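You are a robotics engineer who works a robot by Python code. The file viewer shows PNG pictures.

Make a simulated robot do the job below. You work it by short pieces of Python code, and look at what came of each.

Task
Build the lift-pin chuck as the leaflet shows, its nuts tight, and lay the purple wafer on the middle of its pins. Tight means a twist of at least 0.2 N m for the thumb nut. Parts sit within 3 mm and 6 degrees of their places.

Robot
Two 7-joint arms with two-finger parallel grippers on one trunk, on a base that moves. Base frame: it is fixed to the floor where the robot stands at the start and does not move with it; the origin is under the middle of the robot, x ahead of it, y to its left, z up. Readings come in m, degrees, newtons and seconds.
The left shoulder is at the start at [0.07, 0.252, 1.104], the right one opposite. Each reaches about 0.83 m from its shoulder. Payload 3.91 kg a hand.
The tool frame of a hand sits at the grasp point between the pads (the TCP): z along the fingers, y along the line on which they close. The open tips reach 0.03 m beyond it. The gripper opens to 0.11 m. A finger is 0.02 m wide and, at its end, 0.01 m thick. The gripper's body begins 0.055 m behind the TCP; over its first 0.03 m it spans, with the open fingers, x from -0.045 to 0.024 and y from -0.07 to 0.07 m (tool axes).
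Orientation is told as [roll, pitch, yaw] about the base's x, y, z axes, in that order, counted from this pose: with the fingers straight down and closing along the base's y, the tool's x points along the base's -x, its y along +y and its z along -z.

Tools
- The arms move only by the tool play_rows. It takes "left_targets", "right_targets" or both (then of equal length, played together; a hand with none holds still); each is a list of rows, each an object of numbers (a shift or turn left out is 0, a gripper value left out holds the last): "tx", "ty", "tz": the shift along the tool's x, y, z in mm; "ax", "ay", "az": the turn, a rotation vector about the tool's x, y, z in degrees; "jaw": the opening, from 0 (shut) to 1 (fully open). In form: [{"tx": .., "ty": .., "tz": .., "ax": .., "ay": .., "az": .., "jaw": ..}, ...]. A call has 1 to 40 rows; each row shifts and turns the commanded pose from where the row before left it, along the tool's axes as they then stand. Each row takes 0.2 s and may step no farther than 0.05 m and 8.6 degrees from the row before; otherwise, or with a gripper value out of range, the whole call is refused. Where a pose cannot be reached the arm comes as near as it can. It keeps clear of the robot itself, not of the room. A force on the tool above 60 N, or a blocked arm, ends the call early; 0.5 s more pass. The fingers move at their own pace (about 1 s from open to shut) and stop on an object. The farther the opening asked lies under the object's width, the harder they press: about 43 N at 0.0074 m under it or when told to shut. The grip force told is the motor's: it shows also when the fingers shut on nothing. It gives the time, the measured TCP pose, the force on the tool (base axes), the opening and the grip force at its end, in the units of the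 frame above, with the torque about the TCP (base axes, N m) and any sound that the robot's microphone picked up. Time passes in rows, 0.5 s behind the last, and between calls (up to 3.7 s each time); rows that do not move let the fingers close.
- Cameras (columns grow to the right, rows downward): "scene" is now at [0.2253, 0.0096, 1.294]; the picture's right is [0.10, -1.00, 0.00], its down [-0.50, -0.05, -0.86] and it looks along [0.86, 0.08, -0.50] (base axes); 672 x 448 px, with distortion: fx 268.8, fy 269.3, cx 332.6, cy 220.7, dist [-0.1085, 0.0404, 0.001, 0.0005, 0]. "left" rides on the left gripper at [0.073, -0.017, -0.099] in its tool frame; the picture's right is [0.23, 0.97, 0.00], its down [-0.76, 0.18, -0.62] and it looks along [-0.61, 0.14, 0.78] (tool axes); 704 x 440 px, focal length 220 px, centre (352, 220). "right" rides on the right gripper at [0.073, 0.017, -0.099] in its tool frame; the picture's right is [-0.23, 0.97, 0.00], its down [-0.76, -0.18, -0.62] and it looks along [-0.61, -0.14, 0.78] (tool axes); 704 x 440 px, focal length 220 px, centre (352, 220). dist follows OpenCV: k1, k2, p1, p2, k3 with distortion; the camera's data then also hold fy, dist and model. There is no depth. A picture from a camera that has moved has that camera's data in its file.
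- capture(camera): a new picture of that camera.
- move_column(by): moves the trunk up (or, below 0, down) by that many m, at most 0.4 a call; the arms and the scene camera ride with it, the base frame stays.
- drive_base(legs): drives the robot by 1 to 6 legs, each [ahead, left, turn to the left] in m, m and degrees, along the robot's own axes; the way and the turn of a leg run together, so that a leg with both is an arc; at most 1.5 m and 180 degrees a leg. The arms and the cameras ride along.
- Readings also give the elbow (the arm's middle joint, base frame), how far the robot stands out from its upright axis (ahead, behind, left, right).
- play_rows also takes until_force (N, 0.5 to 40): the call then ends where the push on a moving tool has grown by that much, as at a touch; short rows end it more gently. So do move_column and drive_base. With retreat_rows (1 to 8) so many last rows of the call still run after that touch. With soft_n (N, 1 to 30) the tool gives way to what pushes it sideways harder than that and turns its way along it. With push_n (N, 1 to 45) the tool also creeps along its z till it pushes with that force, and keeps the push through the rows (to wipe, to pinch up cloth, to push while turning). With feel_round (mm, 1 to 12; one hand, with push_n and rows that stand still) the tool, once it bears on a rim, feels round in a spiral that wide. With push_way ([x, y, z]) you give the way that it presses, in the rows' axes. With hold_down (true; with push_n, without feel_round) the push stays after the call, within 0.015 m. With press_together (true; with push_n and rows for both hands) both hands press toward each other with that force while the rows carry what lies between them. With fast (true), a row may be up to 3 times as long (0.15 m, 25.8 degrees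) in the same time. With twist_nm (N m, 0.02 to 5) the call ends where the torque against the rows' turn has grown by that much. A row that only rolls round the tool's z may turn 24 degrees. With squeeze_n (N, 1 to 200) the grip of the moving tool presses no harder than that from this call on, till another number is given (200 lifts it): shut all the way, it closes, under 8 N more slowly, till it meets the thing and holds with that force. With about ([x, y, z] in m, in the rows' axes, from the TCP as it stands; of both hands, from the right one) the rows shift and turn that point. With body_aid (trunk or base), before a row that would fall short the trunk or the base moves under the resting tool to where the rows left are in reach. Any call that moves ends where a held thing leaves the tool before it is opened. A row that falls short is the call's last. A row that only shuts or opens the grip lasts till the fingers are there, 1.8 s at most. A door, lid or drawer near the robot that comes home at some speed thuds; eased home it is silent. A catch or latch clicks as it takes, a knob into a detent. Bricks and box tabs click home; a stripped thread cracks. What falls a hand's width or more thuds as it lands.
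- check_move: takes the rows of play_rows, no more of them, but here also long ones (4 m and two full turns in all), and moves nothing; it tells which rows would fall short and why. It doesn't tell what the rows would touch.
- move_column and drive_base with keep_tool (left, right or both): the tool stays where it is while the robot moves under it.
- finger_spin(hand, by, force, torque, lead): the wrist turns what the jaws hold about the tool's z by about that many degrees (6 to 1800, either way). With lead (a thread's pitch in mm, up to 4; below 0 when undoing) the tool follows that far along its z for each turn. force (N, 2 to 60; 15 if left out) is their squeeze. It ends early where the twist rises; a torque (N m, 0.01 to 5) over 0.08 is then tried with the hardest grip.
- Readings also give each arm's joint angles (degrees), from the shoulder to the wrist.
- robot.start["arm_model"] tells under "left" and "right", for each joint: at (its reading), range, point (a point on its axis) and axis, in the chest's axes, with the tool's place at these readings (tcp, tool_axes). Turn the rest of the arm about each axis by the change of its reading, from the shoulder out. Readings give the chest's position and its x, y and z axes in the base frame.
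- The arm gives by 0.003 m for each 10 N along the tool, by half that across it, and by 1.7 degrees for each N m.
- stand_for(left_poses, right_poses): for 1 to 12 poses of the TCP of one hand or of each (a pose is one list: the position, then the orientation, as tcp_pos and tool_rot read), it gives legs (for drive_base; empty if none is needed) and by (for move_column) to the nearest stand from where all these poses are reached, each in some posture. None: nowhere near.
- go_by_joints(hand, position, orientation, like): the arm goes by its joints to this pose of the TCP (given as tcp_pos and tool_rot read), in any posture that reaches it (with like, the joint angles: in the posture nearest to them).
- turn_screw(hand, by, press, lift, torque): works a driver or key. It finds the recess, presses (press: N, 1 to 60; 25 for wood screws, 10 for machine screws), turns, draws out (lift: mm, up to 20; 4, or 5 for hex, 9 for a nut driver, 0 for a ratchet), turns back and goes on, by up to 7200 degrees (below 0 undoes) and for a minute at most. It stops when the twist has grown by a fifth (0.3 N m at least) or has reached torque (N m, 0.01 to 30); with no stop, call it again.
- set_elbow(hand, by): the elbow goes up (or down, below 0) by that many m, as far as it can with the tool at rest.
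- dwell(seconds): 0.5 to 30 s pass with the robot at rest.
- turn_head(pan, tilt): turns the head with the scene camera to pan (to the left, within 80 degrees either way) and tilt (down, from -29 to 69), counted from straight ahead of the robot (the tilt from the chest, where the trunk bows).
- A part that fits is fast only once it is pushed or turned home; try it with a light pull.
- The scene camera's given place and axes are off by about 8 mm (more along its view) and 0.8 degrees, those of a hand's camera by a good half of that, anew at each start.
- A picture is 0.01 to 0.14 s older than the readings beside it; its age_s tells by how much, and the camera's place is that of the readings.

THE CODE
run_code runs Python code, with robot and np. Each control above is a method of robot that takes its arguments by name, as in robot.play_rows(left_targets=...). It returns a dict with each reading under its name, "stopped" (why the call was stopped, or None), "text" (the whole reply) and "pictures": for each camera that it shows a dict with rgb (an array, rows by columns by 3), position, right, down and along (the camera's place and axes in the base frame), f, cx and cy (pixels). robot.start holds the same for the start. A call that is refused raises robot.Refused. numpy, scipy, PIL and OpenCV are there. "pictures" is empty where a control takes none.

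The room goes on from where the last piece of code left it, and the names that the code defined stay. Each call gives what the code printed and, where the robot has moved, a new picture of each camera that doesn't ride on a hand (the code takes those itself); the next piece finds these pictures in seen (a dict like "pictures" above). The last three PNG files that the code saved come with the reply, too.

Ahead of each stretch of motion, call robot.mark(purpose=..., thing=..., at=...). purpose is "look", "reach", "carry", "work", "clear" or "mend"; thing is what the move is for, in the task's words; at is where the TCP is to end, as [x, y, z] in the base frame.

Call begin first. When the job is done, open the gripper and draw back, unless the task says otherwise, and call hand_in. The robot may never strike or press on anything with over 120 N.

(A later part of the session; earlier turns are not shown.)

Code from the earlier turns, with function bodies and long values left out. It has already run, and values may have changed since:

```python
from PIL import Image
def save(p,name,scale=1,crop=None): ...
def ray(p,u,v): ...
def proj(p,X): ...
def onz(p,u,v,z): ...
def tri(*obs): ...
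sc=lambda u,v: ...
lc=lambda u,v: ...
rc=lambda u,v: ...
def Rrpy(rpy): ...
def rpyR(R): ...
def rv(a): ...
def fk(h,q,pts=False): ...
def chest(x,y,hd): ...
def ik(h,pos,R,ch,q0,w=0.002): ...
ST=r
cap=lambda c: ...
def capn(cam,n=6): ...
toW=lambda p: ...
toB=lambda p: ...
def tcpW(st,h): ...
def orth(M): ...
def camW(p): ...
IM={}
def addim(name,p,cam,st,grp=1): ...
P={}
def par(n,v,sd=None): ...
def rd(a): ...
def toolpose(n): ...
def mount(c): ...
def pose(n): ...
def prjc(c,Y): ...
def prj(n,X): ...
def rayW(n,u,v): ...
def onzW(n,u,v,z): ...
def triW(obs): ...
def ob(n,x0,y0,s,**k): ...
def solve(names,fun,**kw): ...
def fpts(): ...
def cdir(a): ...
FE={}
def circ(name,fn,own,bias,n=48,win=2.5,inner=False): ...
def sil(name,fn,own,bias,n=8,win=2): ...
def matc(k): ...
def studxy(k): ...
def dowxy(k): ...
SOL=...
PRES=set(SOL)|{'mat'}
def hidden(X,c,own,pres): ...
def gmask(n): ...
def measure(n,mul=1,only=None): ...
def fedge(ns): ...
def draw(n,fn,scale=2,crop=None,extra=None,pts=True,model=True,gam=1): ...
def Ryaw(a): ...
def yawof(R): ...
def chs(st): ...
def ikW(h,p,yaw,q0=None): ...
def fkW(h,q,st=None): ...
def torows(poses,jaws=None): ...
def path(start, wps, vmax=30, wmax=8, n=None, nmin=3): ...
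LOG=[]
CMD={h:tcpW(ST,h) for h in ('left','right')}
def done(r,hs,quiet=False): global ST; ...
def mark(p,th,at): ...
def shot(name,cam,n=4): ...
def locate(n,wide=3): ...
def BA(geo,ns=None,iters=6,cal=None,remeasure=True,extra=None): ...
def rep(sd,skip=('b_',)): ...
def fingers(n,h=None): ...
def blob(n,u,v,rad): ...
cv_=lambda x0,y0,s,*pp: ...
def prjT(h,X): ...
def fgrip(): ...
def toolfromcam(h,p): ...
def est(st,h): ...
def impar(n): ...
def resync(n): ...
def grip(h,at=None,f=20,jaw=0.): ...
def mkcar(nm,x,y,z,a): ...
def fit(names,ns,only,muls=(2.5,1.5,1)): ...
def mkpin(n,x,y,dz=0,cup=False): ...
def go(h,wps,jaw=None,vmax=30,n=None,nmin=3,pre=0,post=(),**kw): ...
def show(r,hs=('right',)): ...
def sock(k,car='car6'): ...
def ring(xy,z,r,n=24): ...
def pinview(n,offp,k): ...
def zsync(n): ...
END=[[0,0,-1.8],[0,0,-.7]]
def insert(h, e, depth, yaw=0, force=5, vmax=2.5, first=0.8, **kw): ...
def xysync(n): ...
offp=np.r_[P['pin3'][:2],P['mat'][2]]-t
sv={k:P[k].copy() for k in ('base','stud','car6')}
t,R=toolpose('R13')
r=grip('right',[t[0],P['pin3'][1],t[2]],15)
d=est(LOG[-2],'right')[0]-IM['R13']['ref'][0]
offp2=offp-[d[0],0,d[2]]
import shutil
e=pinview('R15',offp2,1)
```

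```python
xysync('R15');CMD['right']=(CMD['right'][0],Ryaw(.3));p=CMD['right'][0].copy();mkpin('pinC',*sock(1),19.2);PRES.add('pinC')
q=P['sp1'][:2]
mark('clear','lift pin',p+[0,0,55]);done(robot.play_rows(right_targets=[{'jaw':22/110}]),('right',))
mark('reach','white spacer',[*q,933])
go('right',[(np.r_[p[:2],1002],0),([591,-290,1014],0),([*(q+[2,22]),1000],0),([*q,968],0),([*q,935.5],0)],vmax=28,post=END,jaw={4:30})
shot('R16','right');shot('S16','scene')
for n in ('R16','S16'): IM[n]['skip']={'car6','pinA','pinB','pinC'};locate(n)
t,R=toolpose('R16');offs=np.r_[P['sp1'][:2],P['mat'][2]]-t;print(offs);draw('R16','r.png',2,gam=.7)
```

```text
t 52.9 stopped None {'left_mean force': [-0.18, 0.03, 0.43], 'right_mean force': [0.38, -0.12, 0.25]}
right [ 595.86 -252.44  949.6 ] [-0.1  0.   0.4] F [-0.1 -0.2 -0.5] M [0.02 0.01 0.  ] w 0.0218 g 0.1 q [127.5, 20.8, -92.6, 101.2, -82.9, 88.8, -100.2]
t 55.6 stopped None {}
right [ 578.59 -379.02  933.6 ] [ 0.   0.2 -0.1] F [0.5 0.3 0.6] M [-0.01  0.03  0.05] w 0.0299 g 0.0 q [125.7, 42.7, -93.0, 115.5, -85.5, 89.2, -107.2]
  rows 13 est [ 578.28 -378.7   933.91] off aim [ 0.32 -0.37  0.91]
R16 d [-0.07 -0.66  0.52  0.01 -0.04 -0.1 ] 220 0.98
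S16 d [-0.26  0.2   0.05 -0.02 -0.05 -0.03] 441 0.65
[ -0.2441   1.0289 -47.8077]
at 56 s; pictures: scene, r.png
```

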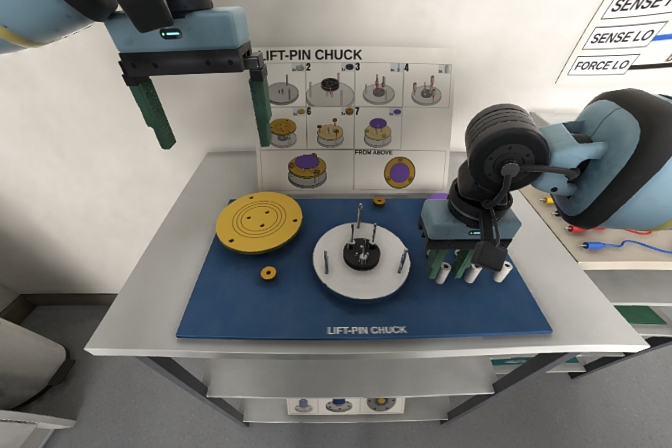

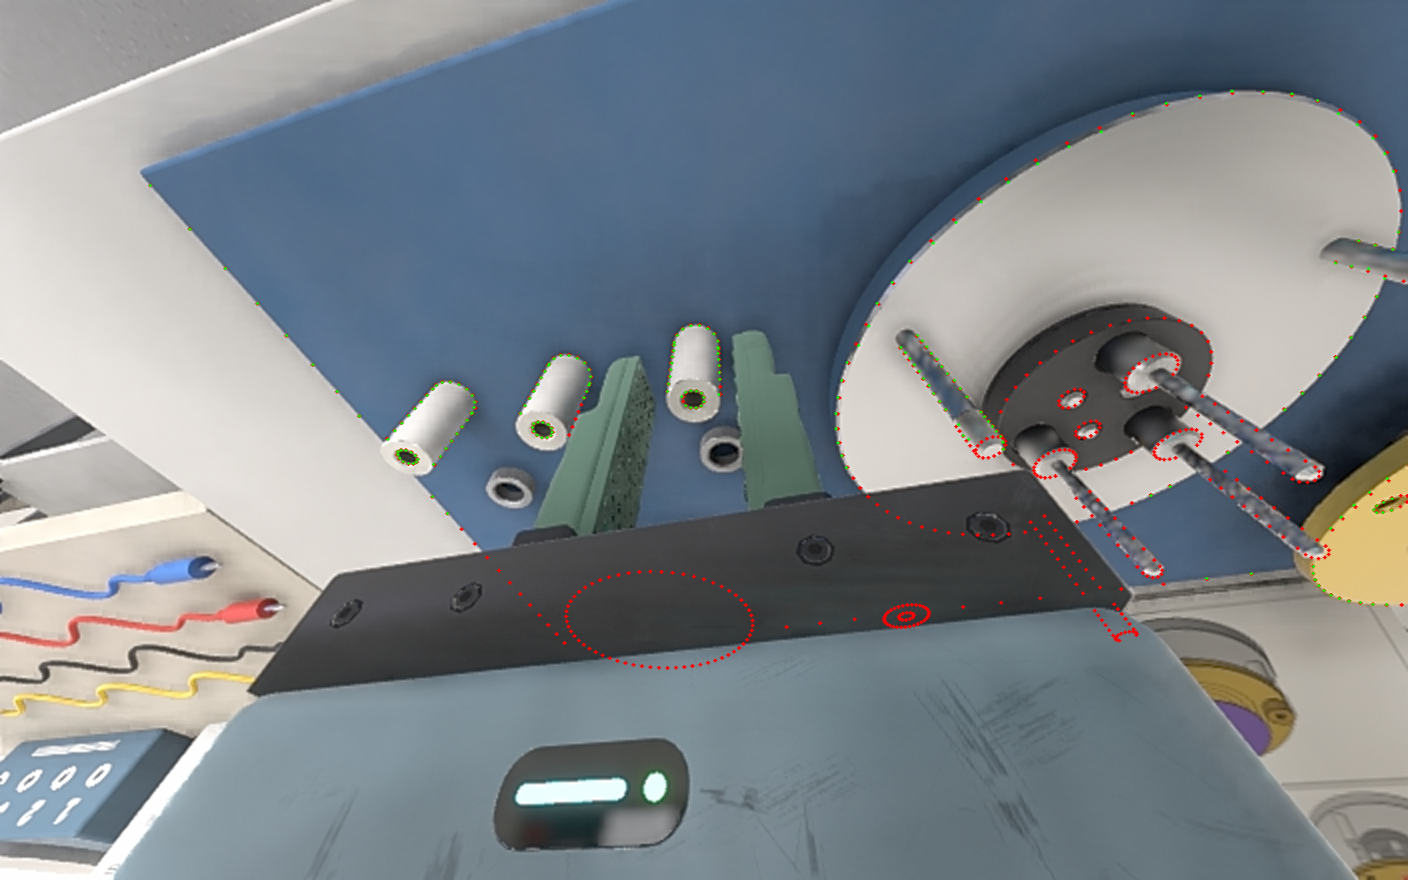

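```python
def spview(n,offs,k):
    t=toolpose(n)[0];b=t+[offs[0],0,offs[2]];h=P['sp'][0]-P['mat'][2]
    X=np.vstack([ring(b[:2],b[2],8.1),ring(b[:2],b[2]+h,8.1),ring(b[:2],b[2]+h,3.3,12),ring(studxy(k),P['base'][2],2.8,12),ring(studxy(k),930,2.8,12)])
    print('spacer bottom - stud top',(b-np.r_[studxy(k),P['stud'][2]]).round(2))
    Image.fromarray(np.hstack([draw(n,None,9,(315,120,385,225),X,model=False),draw(n,None,9,(315,120,385,225),None,model=False)])).save('r.png')
    return b[:2]-studxy(k)
def half(n): h=IM[n]['cam'];CMD[h]=(.3*CMD[h][0]+.7*toolpose(n)[0],CMD[h][1])
SK={'car6','pinA','pinB','pinC'}
def look(n,h='right',skip=None): shot(n,h);IM[n]['skip']=set(SK if skip is None else skip);locate(n);return toolpose(n)[0]
half('R16');r=grip('right',None,15)
assert abs(r['right_gripper_width']-.0155)<.003
PRES.discard('sp1');p=CMD['right'][0].copy();s=studxy(1)-[offs[0],0];zh=P['stud'][2]-offs[2]+3.5
mark('carry','white spacer',[*s,P['base'][2]-offs[2]])
go('right',[(p+[0,0,22],0),([575,-352,1016],0),([572,-280,1030],0),([*(s+[-2,-20]),1026],0),([*s,zh+2.5],0)],vmax=26,post=END)
print(look('R17'),CMD['right'][0]);e=spview('R17',offs,1);draw('R17','r0.png',2)
```

```text
t 57.2 stopped None {'left_mean force': [0.02, -0.01, 0.18], 'right_mean force': [0.08, -0.04, -0.11]}
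right [ 578.42 -378.86  933.6 ] [ 0.   0.2 -0.1] F [-0.1  0.3 -0.5] M [0.   0.01 0.02] w 0.015 g 12.5 q [125.7, 42.7, -92.9, 115.4, -85.5, 89.2, -107.3]
t 60.4 stopped None {}
right [ 582.07 -194.23 1007.4 ] [-0.1  0.2 -0.1] F [-0.6 -0.1 -0.2] M [ 0.01 -0.02 -0.01] w 0.015 g 12.7 q [132.9, 11.4, -88.8, 94.2, -76.8, 92.9, -96.6]
  rows 15 est [ 582.59 -194.43 1007.97] off aim [-0.12  1.35 -1.39]
R17 d [-0.04 -0.69  0.44  0.04 -0.02 -0.03] 348 0.84
[ 582.546  -195.1115 1008.4105] [ 582.7055 -195.7729 1009.3611]
spacer bottom - stud top [-0.16  0.66  2.55]
at 60 s; pictures: scene, r.png, r0.png
```

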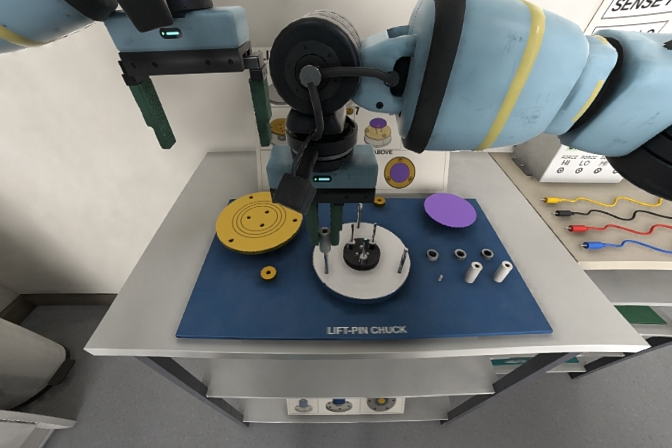

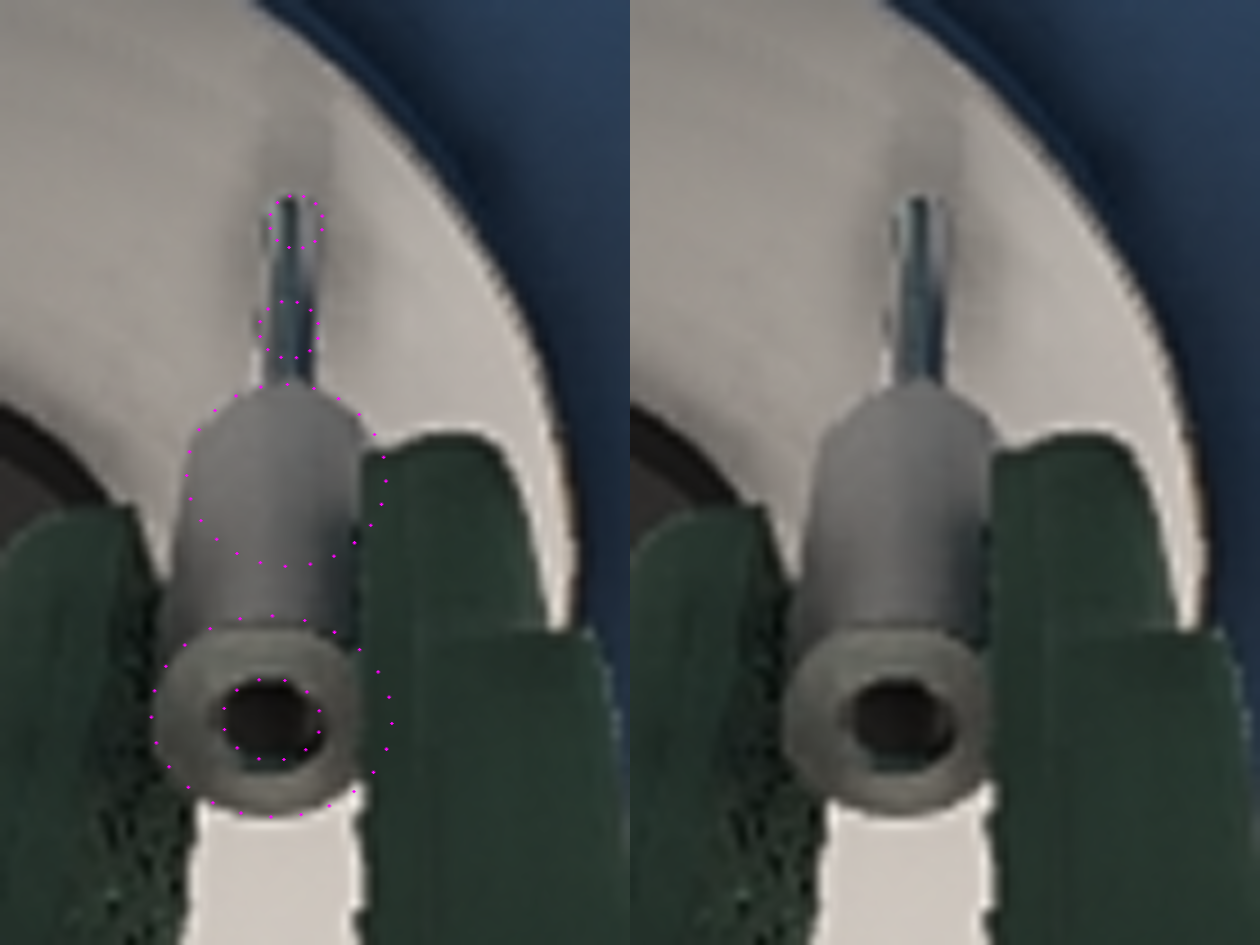

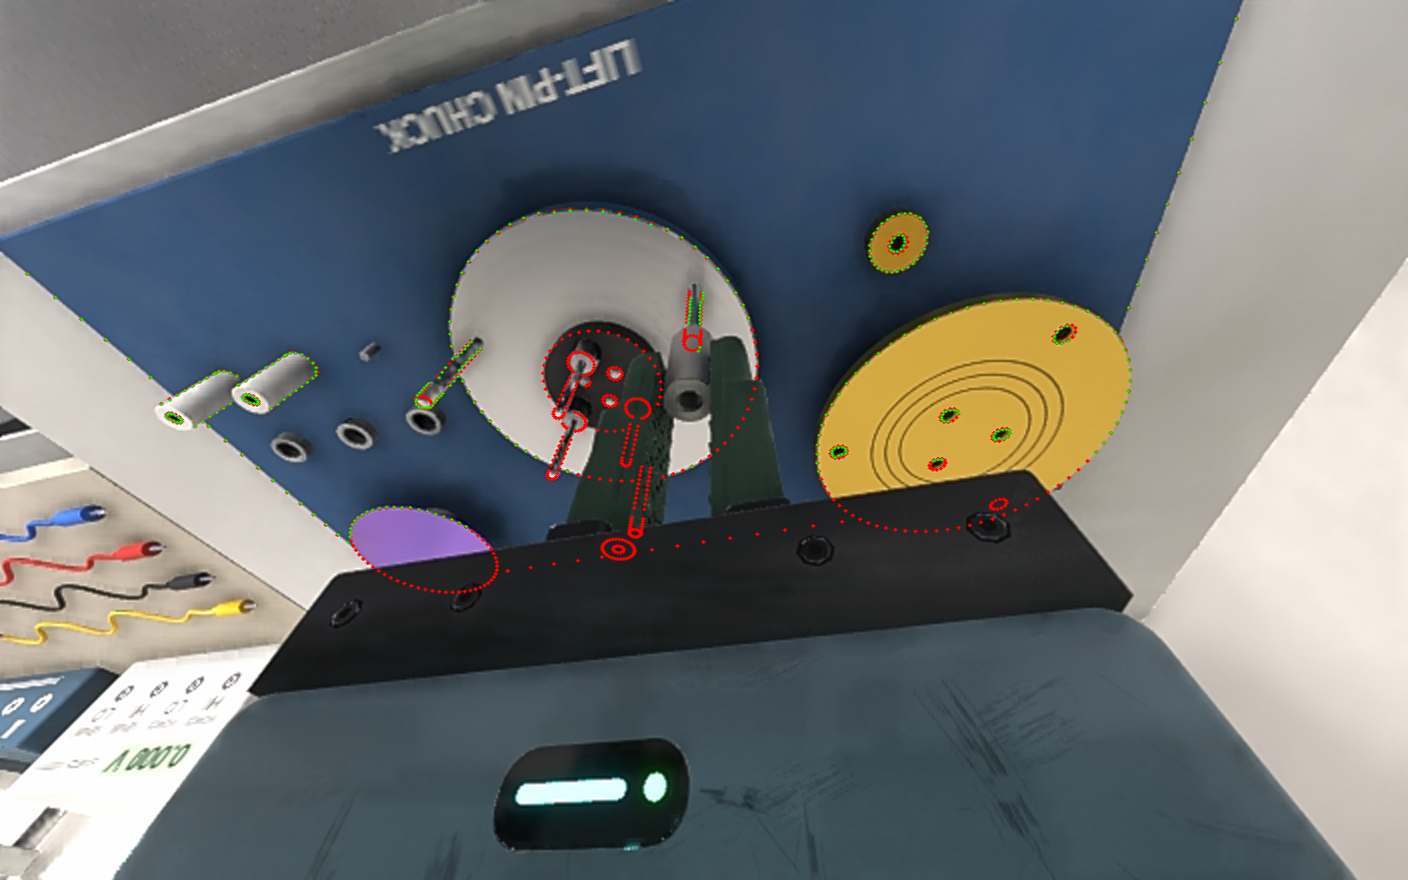

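```python
def insert(h,e,depth,force=5,first=.6,slow=7,**kw):
    p=CMD[h][0].copy();R=CMD[h][1];p1=p+[-e[0],-e[1],-first];D=depth-first
    zs=[0,.6]
    while zs[-1]<D-1e-6: zs.append(min(D,zs[-1]+(2.5 if zs[-1]<slow or D-zs[-1]<7 else 5)))
    ps=[(p,R)]+[(p1-[0,0,z],R) for z in zs]
    r=robot.play_rows(**{h+'_targets':torows(ps)},until_force=force,**kw);done(r,(h,));z=est(r,h)[0]
    CMD[h]=(np.r_[p1[:2],z[2] if r['stopped'] else ps[-1][0][2]],R);print('est',z.round(2),'went',(z[2]-p[2]).round(2));return r
xysync('R17');insert('right',e*.9,60.3,force=6)
print(look('R18'),CMD['right'][0]);e=spview('R18',offs,1)
```

```text
t 63.9 stopped None {}
right [ 583.16 -195.49  951.1 ] [ 0.   0.1 -0.1] F [-0.7 -0.4  4.8] M [-0.03  0.06  0.01] w 0.015 g 12.8 q [127.7, 11.9, -92.4, 96.6, -82.4, 88.4, -95.4]
est [ 583.13 -195.41  950.62] went -57.79
R18 d [-0.28 -0.73 -0.69  0.01 -0.02 -0.05] 248 0.88
[ 582.8501 -196.1375  949.929 ] [ 582.6896 -195.7068  948.1105]
spacer bottom - stud top [  0.14  -0.36 -55.93]
at 64 s; pictures: scene, r.png
```

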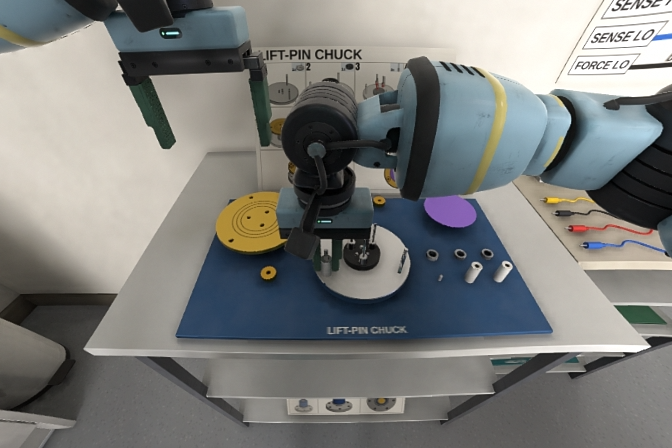

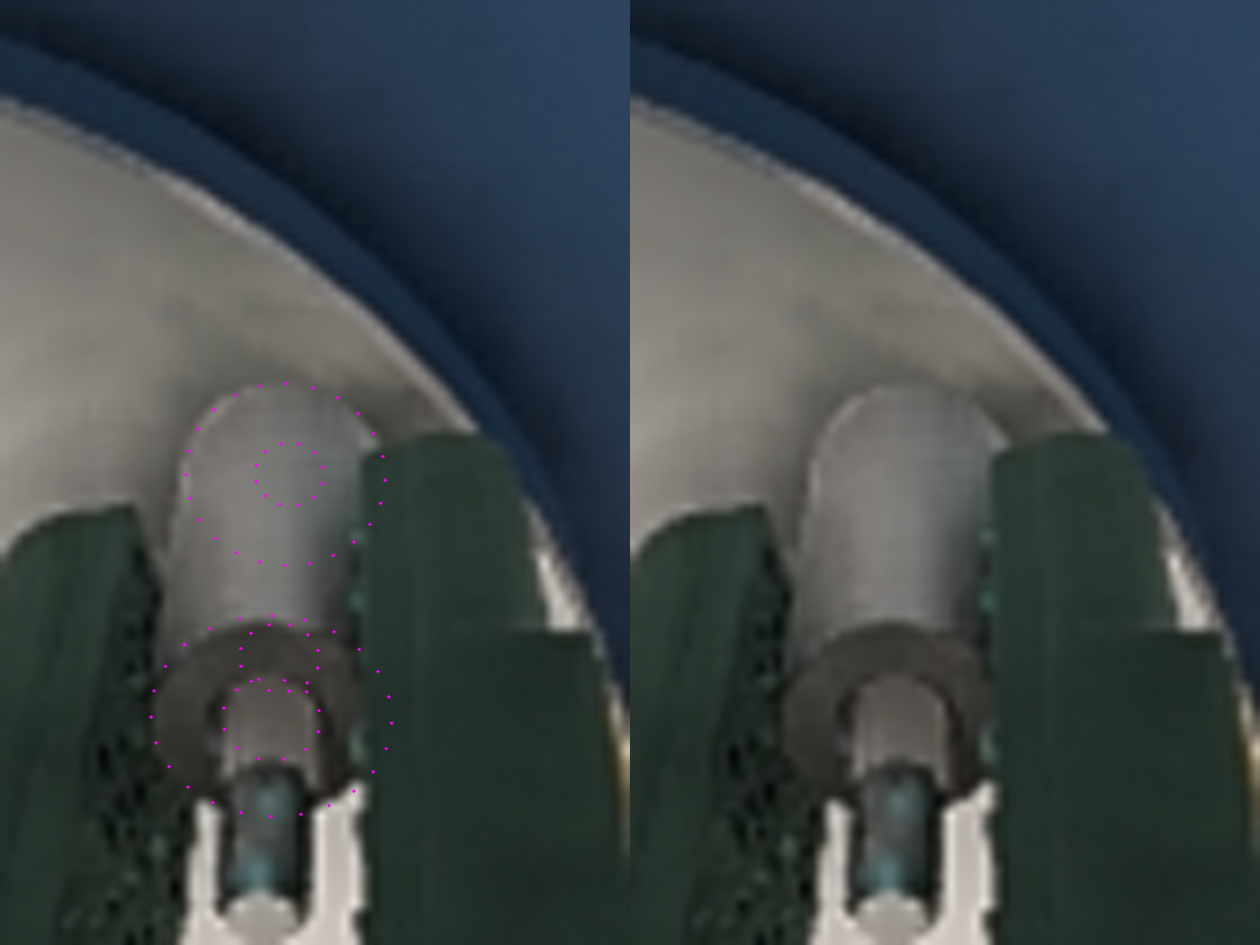

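```python
def mksp(n,k):
    par(n,studxy(k),1)
    circ(n+'t',lambda:(*P[n],P['base'][2]+P['spH'][0],P['sp'][1]),n,'sp',16,1.5);FE[n+'t']['sel']=lambda s,c:(np.stack([np.cos(s),np.sin(s)],1)@(c[:2]-P[n]))<0
    SOL[n]=lambda:[(*P[n],P['base'][2],P['base'][2]+P['spH'][0],P['sp'][1])];PRES.add(n);SK.add(n)
par('spH',35.8,1);mksp('spL',1)
p=CMD['right'][0].copy();q=P['sp2'][:2]
mark('clear','white spacer',p+[0,0,50]);done(robot.play_rows(right_targets=[{'jaw':28/110}]),('right',))
mark('reach','white spacer',[*q,933.5])
go('right',[(np.r_[p[:2],996],0),([580,-228,1012],0),([579,-310,1010],0),([*(q+[0,22]),985],0),([*q,960],0),([*q,936],0)],vmax=28,post=END)
t=look('R19');offs=np.r_[q,P['mat'][2]]-t;print(offs);draw('R19','r0.png',2)
assert np.abs(offs[:2]).max()<2.5
half('R19');r=grip('right',CMD['right'][0]+[0,offs[1],0] if abs(offs[1])>1.1 else None,15)
assert abs(r['right_gripper_width']-.0155)<.003
d=est(r,'right')[0]-IM['R19']['ref'][0];offs-=d;print(d)
PRES.discard('sp2');p=CMD['right'][0].copy();s=studxy(0)-[offs[0],0];zh=P['stud'][2]-offs[2]+3.5
mark('carry','white spacer',[*s,P['base'][2]-offs[2]])
go('right',[(p+[0,0,24],0),([596,-402,990],0),([662,-315,1026],0),([*(s+[-2,-16]),1026],0),([*s,zh+2.5],0)],vmax=26,post=END)
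print(look('R20'),CMD['right'][0]);e=spview('R20',offs,0);draw('R20','r1.png',2)
```

```text
t 64.9 stopped None {'left_mean force': [-0.43, 0.19, 0.05], 'right_mean force': [0.08, 0.08, 0.13]}
right [ 583.06 -195.46  951.  ] [-0.1  0.2 -0.1] F [-0.3 -0.5  0. ] M [ 0.01 -0.02 -0.02] w 0.0282 g 0.0 q [127.7, 11.9, -92.4, 96.6, -82.3, 88.5, -95.5]
t 68.7 stopped None {}
right [ 577.84 -428.13  933.8 ] [-0.1  0.2 -0.1] F [-0.6 -0.2  0.1] M [ 0.02 -0.02  0.  ] w 0.0282 g 0.0 q [124.5, 50.7, -91.6, 117.2, -86.3, 90.6, -113.3]
  rows 17 est [ 577.73 -428.    933.73] off aim [-0.44  0.44  0.23]
R19 d [ 0.04 -0.32 -0.33  0.07  0.02  0.01] 176 1.09
[  0.3971  -0.1179 -46.7859]
t 70.1 stopped None {'left_mean force': [-0.11, 0.06, 0.07], 'right_mean force': [-0.27, -0.04, -0.03]}
right [ 577.84 -428.13  934.  ] [-0.1  0.1 -0.1] F [-0.7 -0.2  0.6] M [ 0.02 -0.01 -0.03] w 0.0154 g 12.1 q [124.5, 50.7, -91.5, 117.3, -86.3, 90.6, -113.3]
[-0.1516  0.2755  0.3646]
t 73.1 stopped None {}
right [ 681.61 -254.3  1008.3 ] [-0.1  0.2 -0.2] F [-0.6 -0.  -0.1] M [ 0.01  0.03 -0.03] w 0.0154 g 12.8 q [130.5, 14.3, -89.3, 77.1, -80.5, 95.7, -116.5]
  rows 14 est [ 682.05 -253.81 1007.78] off aim [ 0.69 -1.08 -0.93]
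R20 d [ 0.14  0.4   0.49 -0.03 -0.05 -0.01] 327 0.74
[ 682.1897 -253.406  1008.2657] [ 681.3645 -252.7334 1008.7039]
spacer bottom - stud top [ 0.83 -0.67  3.06]
at 73 s; pictures: scene, r0.png, r.png, r1.png
```

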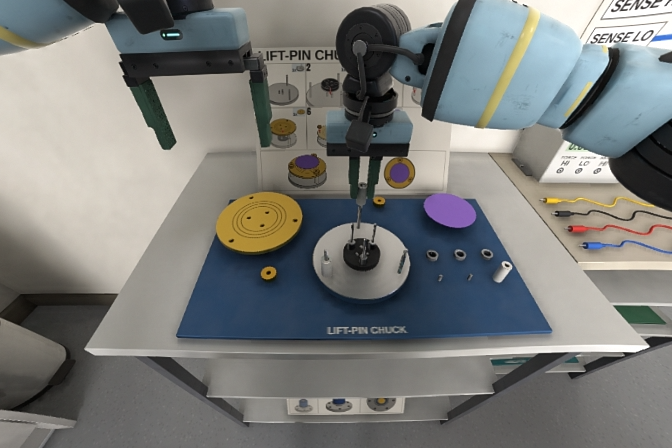

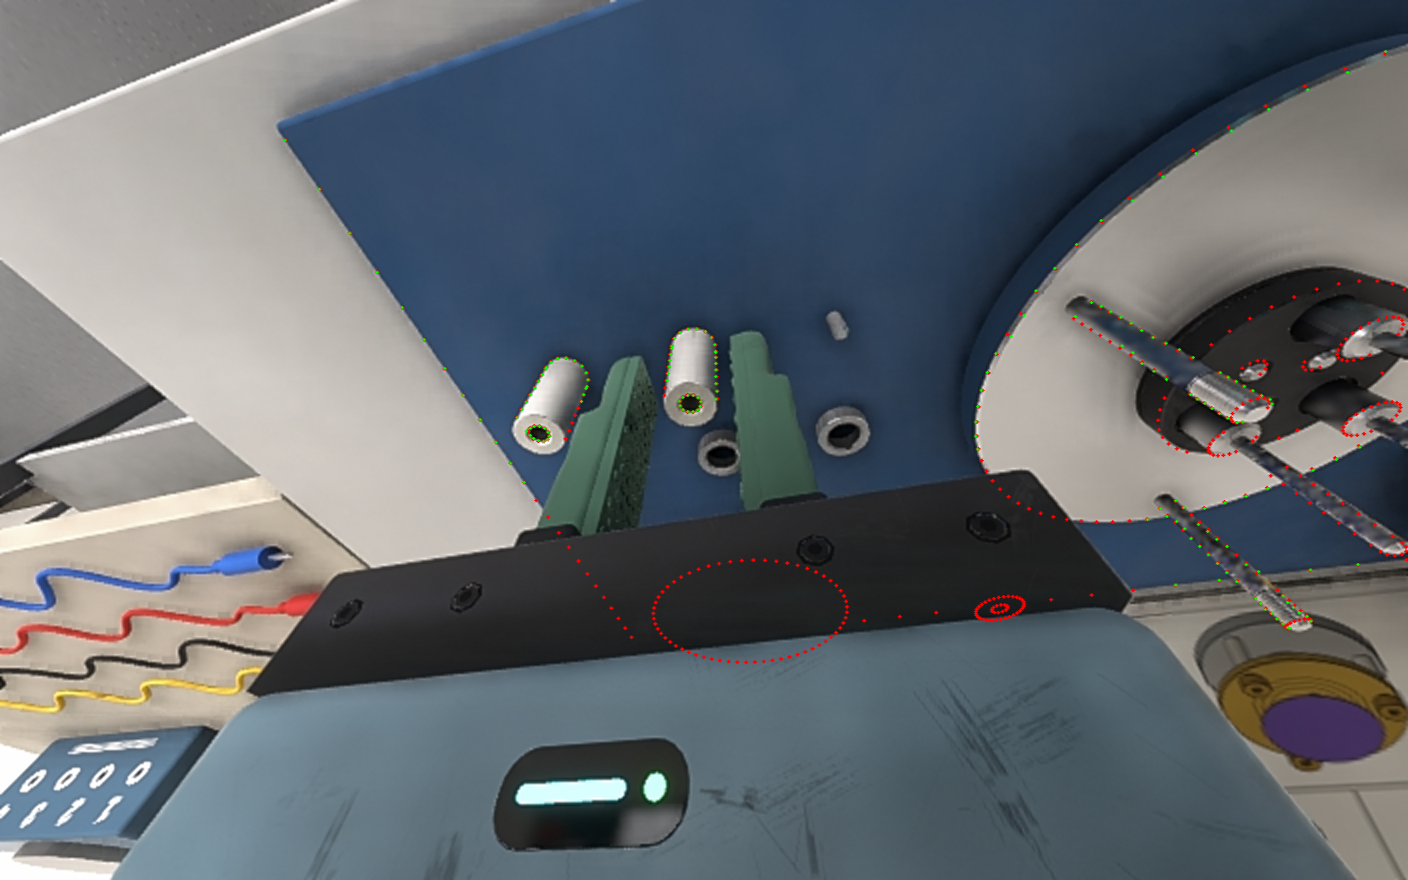

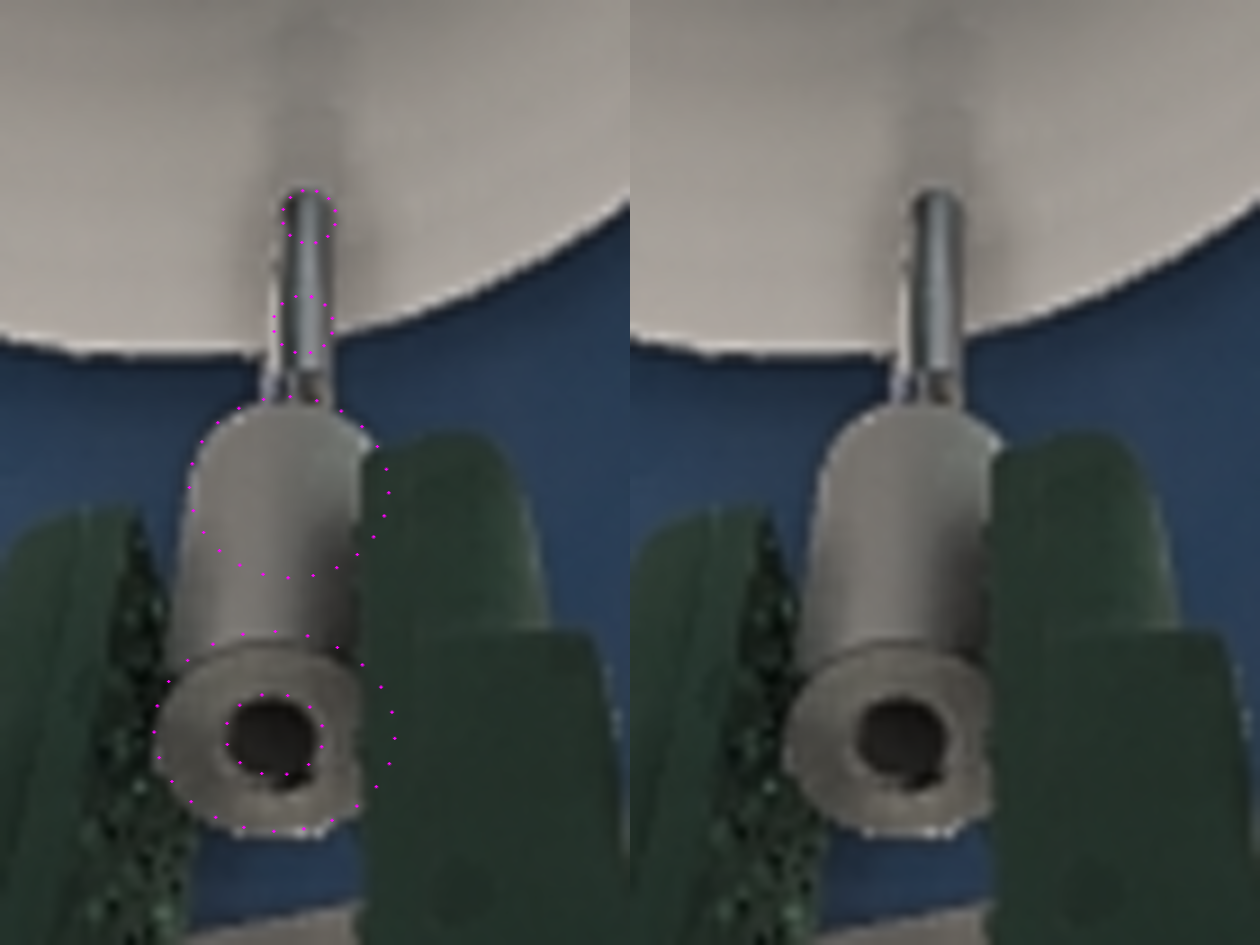

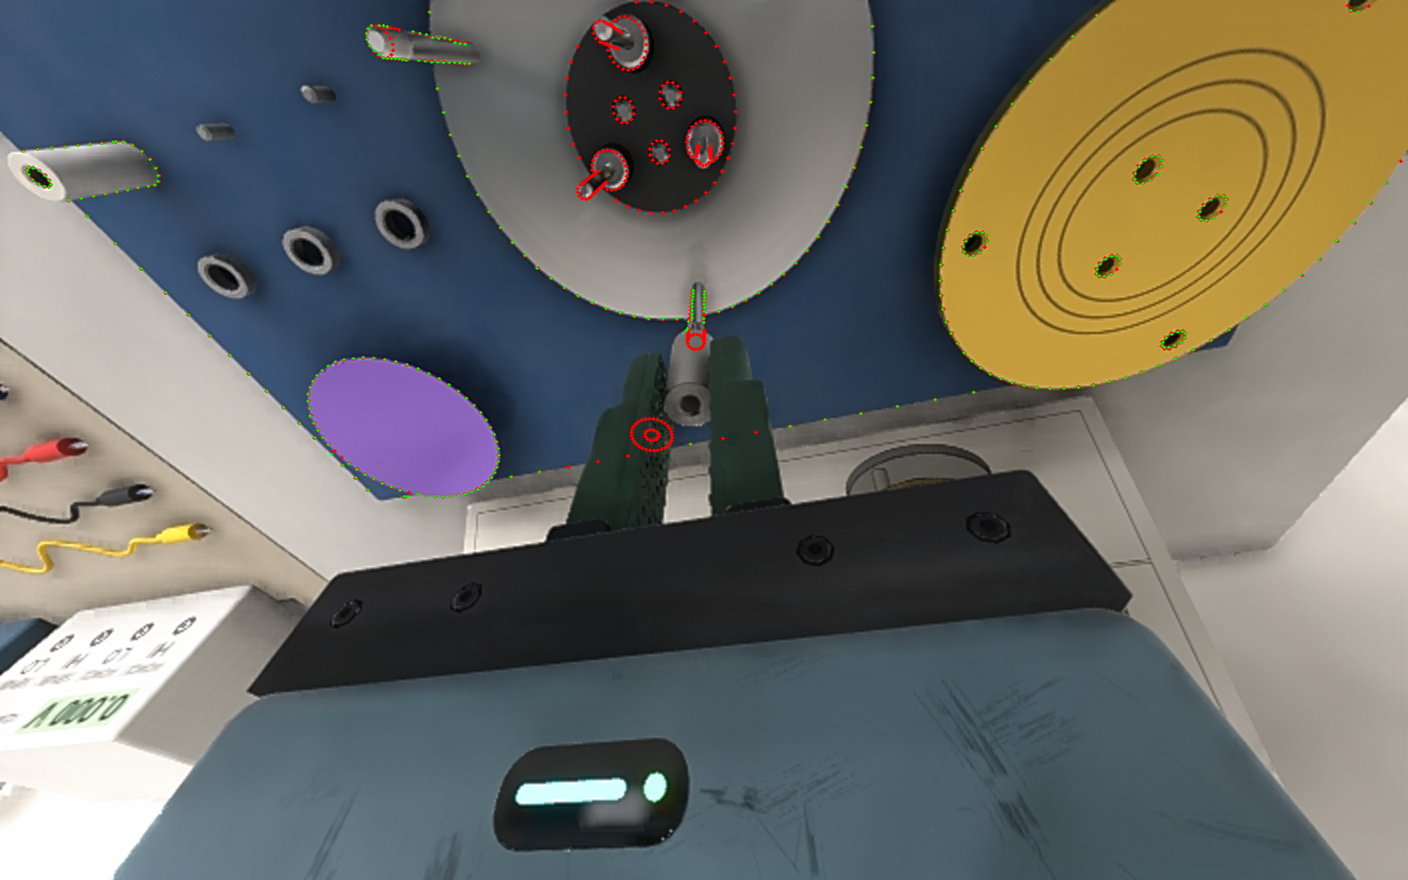

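```python
xysync('R20');insert('right',e*.9+[.15,0],60.3,force=6)
t=look('R21');e=spview('R21',offs,0)
assert t[2]+offs[2]<P['base'][2]+1.5
if ST['stopped']: zsync('R21')
mksp('spF',0);p=CMD['right'][0].copy();q=P['sp3'][:2]
mark('clear','white spacer',p+[0,0,50]);done(robot.play_rows(right_targets=[{'jaw':28/110}]),('right',))
mark('reach','white spacer',[*q,933.5])
go('right',[(np.r_[p[:2],994],0),([676,-290,1006],0),([640,-370,1000],0),([*(q+[8,18]),982],0),([*q,960],0),([*q,936],0)],vmax=28,post=END)
t=look('R22');offs=np.r_[q,P['mat'][2]]-t;print(offs)
assert np.abs(offs[:2]).max()<2.5
half('R22');r=grip('right',CMD['right'][0]+[0,offs[1],0] if abs(offs[1])>1.1 else None,15)
assert abs(r['right_gripper_width']-.0155)<.003
d=est(r,'right')[0]-IM['R22']['ref'][0];offs-=d;print(d)
PRES.discard('sp3');p=CMD['right'][0].copy();s=studxy(2)-[offs[0],0];zh=P['stud'][2]-offs[2]+3.5
mark('carry','white spacer',[*s,P['base'][2]-offs[2]])
go('right',[(p+[0,0,24],0),([579,-445,995],0),([*(s+[0,-24]),1024],0),([*s,zh+2.5],0)],vmax=26,post=END)
print(look('R23'),CMD['right'][0]);e=spview('R23',offs,2)
```

```text
t 76.7 stopped None {}
right [ 681.2  -253.55  949.2 ] [ 0.   0.2 -0.1] F [-1.5  1.5  3.9] M [0.07 0.03 0.  ] w 0.0154 g 12.5 q [125.3, 15.0, -91.6, 79.4, -84.6, 90.9, -115.5]
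est [ 681.42 -253.58  949.84] went -58.43
R21 d [ 0.28  0.9  -0.34 -0.13  0.04 -0.07] 198 0.85
spacer bottom - stud top [  0.33   0.06 -55.71]
t 77.4 stopped None {'left_mean force': [-0.08, -0.07, -0.47], 'right_mean force': [-0.56, 0.11, 1.01]}
right [ 682.67 -253.87  947.4 ] [-0.1  0.2 -0.2] F [-0.2  0.5 -0.5] M [-0.01  0.02  0.  ] w 0.0284 g 0.1 q [125.2, 15.1, -91.7, 79.5, -84.7, 90.7, -115.5]
t 81.1 stopped None {}
right [ 577.85 -478.93  934.9 ] [ 0.   0.2 -0.1] F [-0.3  0.6 -0.1] M [ 0.04  0.02 -0.01] w 0.0284 g 0.1 q [124.3, 58.1, -91.5, 117.2, -86.7, 91.1, -120.8]
  rows 17 est [ 578.13 -478.43  934.26] off aim [-0.17  0.14  0.76]
R22 d [ 0.36  0.18 -0.3   0.1   0.04 -0.1 ] 92 0.74
[ -0.1905  -0.3211 -47.3412]
t 82.5 stopped None {'left_mean force': [-0.17, -0.18, 0.08], 'right_mean force': [0.05, 0.27, 0.05]}
right [ 577.73 -479.    934.9 ] [ 0.   0.2 -0.1] F [ 0.4 -0.6  0.3] M [-0.02 -0.04 -0.02] w 0.0152 g 12.4 q [124.3, 58.1, -91.5, 117.2, -86.7, 91.1, -120.8]
[-0.1072 -0.0107  0.    ]
t 85.3 stopped None {}
right [ 582.74 -310.9  1007.7 ] [-0.1  0.2 -0.1] F [ 0.8 -0.3 -0.8] M [-0.   -0.04 -0.01] w 0.0152 g 12.2 q [132.8, 30.5, -88.4, 107.5, -76.8, 94.4, -102.2]
  rows 13 est [ 582.61 -311.04 1007.87] off aim [-0.33 -0.66 -1.02]
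R23 d [-0.2   0.21  0.67 -0.04  0.   -0.05] 282 0.83
[ 582.4106 -310.8249 1008.5453] [ 582.9413 -310.381  1008.8946]
spacer bottom - stud top [-0.53 -0.44  3.15]
at 85 s; pictures: scene, r.png
```

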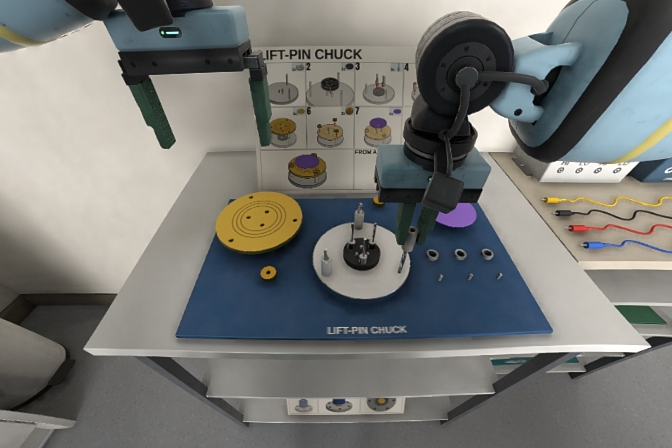

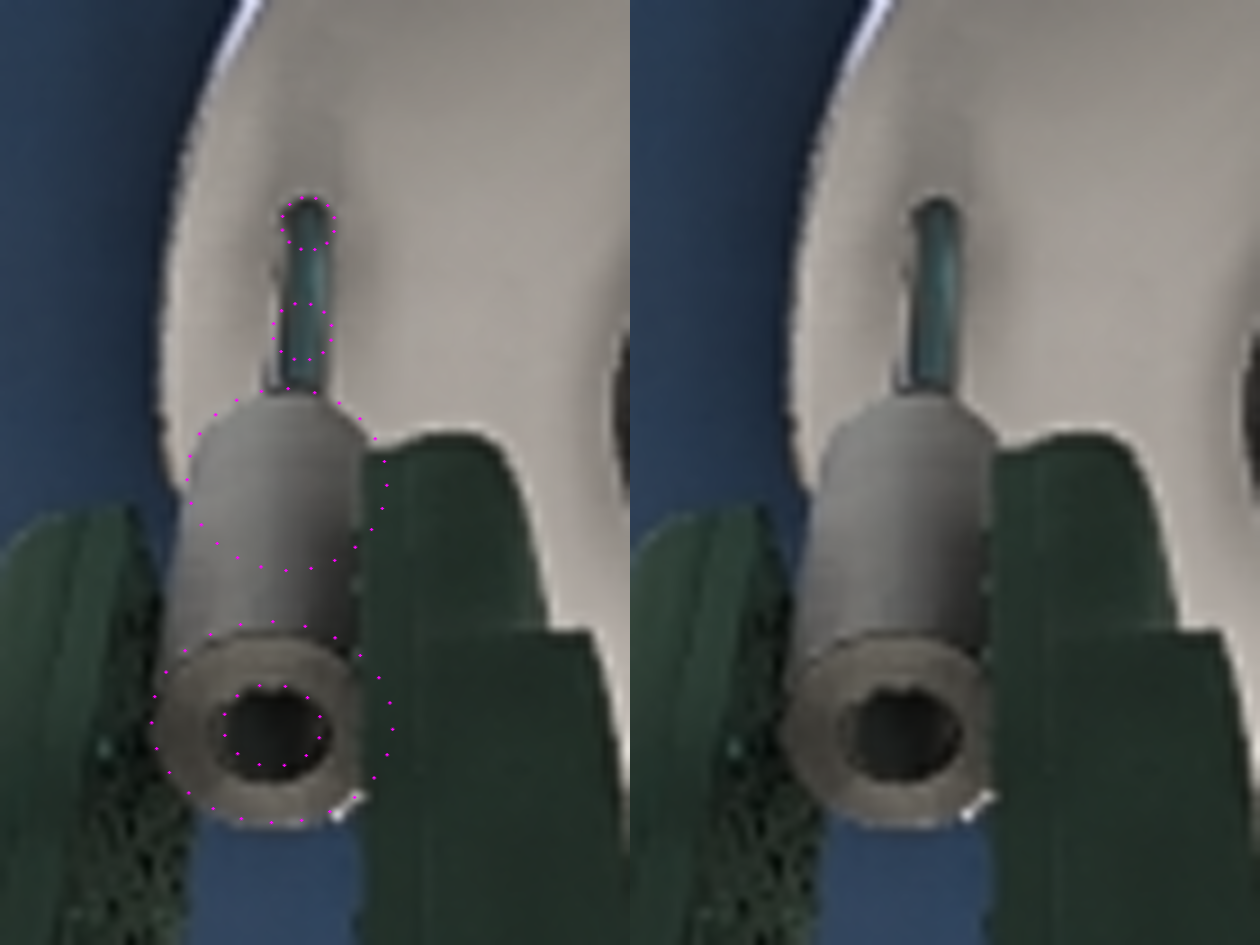

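```python
xysync('R23');insert('right',e*.9+[.25,0],60.3,force=6)
t=look('R24');e=spview('R24',offs,2)
if ST['stopped']: zsync('R24')
mksp('spR',2)
pl=P['plate'];X=np.vstack([ring(pl[:2],pl[2]-d,pl[3],90) for d in (0,8)])
Image.fromarray(np.hstack([draw('R5',None,5,(480,40,704,270),X,model=False,gam=.7),np.vstack([draw('S1',None,5,(210,170,310,285),X,model=False,gam=.6),draw('S0',None,5,(255,210,355,325),X,model=False,gam=.6)])])).save('f.png')
```

```text
t 89.0 stopped None {}
right [ 583.14 -310.59  949.9 ] [ 0.   0.2 -0.1] F [-2.1  0.2  1.5] M [0.   0.04 0.03] w 0.0152 g 11.9 q [127.0, 31.0, -91.6, 109.5, -83.4, 90.0, -101.5]
est [ 582.97 -310.26  949.57] went -58.97
R24 d [ 0.53  0.27  0.15 -0.08 -0.05 -0.05] 184 0.89
spacer bottom - stud top [  0.56   0.4  -55.67]
at 89 s; pictures: scene, r.png, f.png
```

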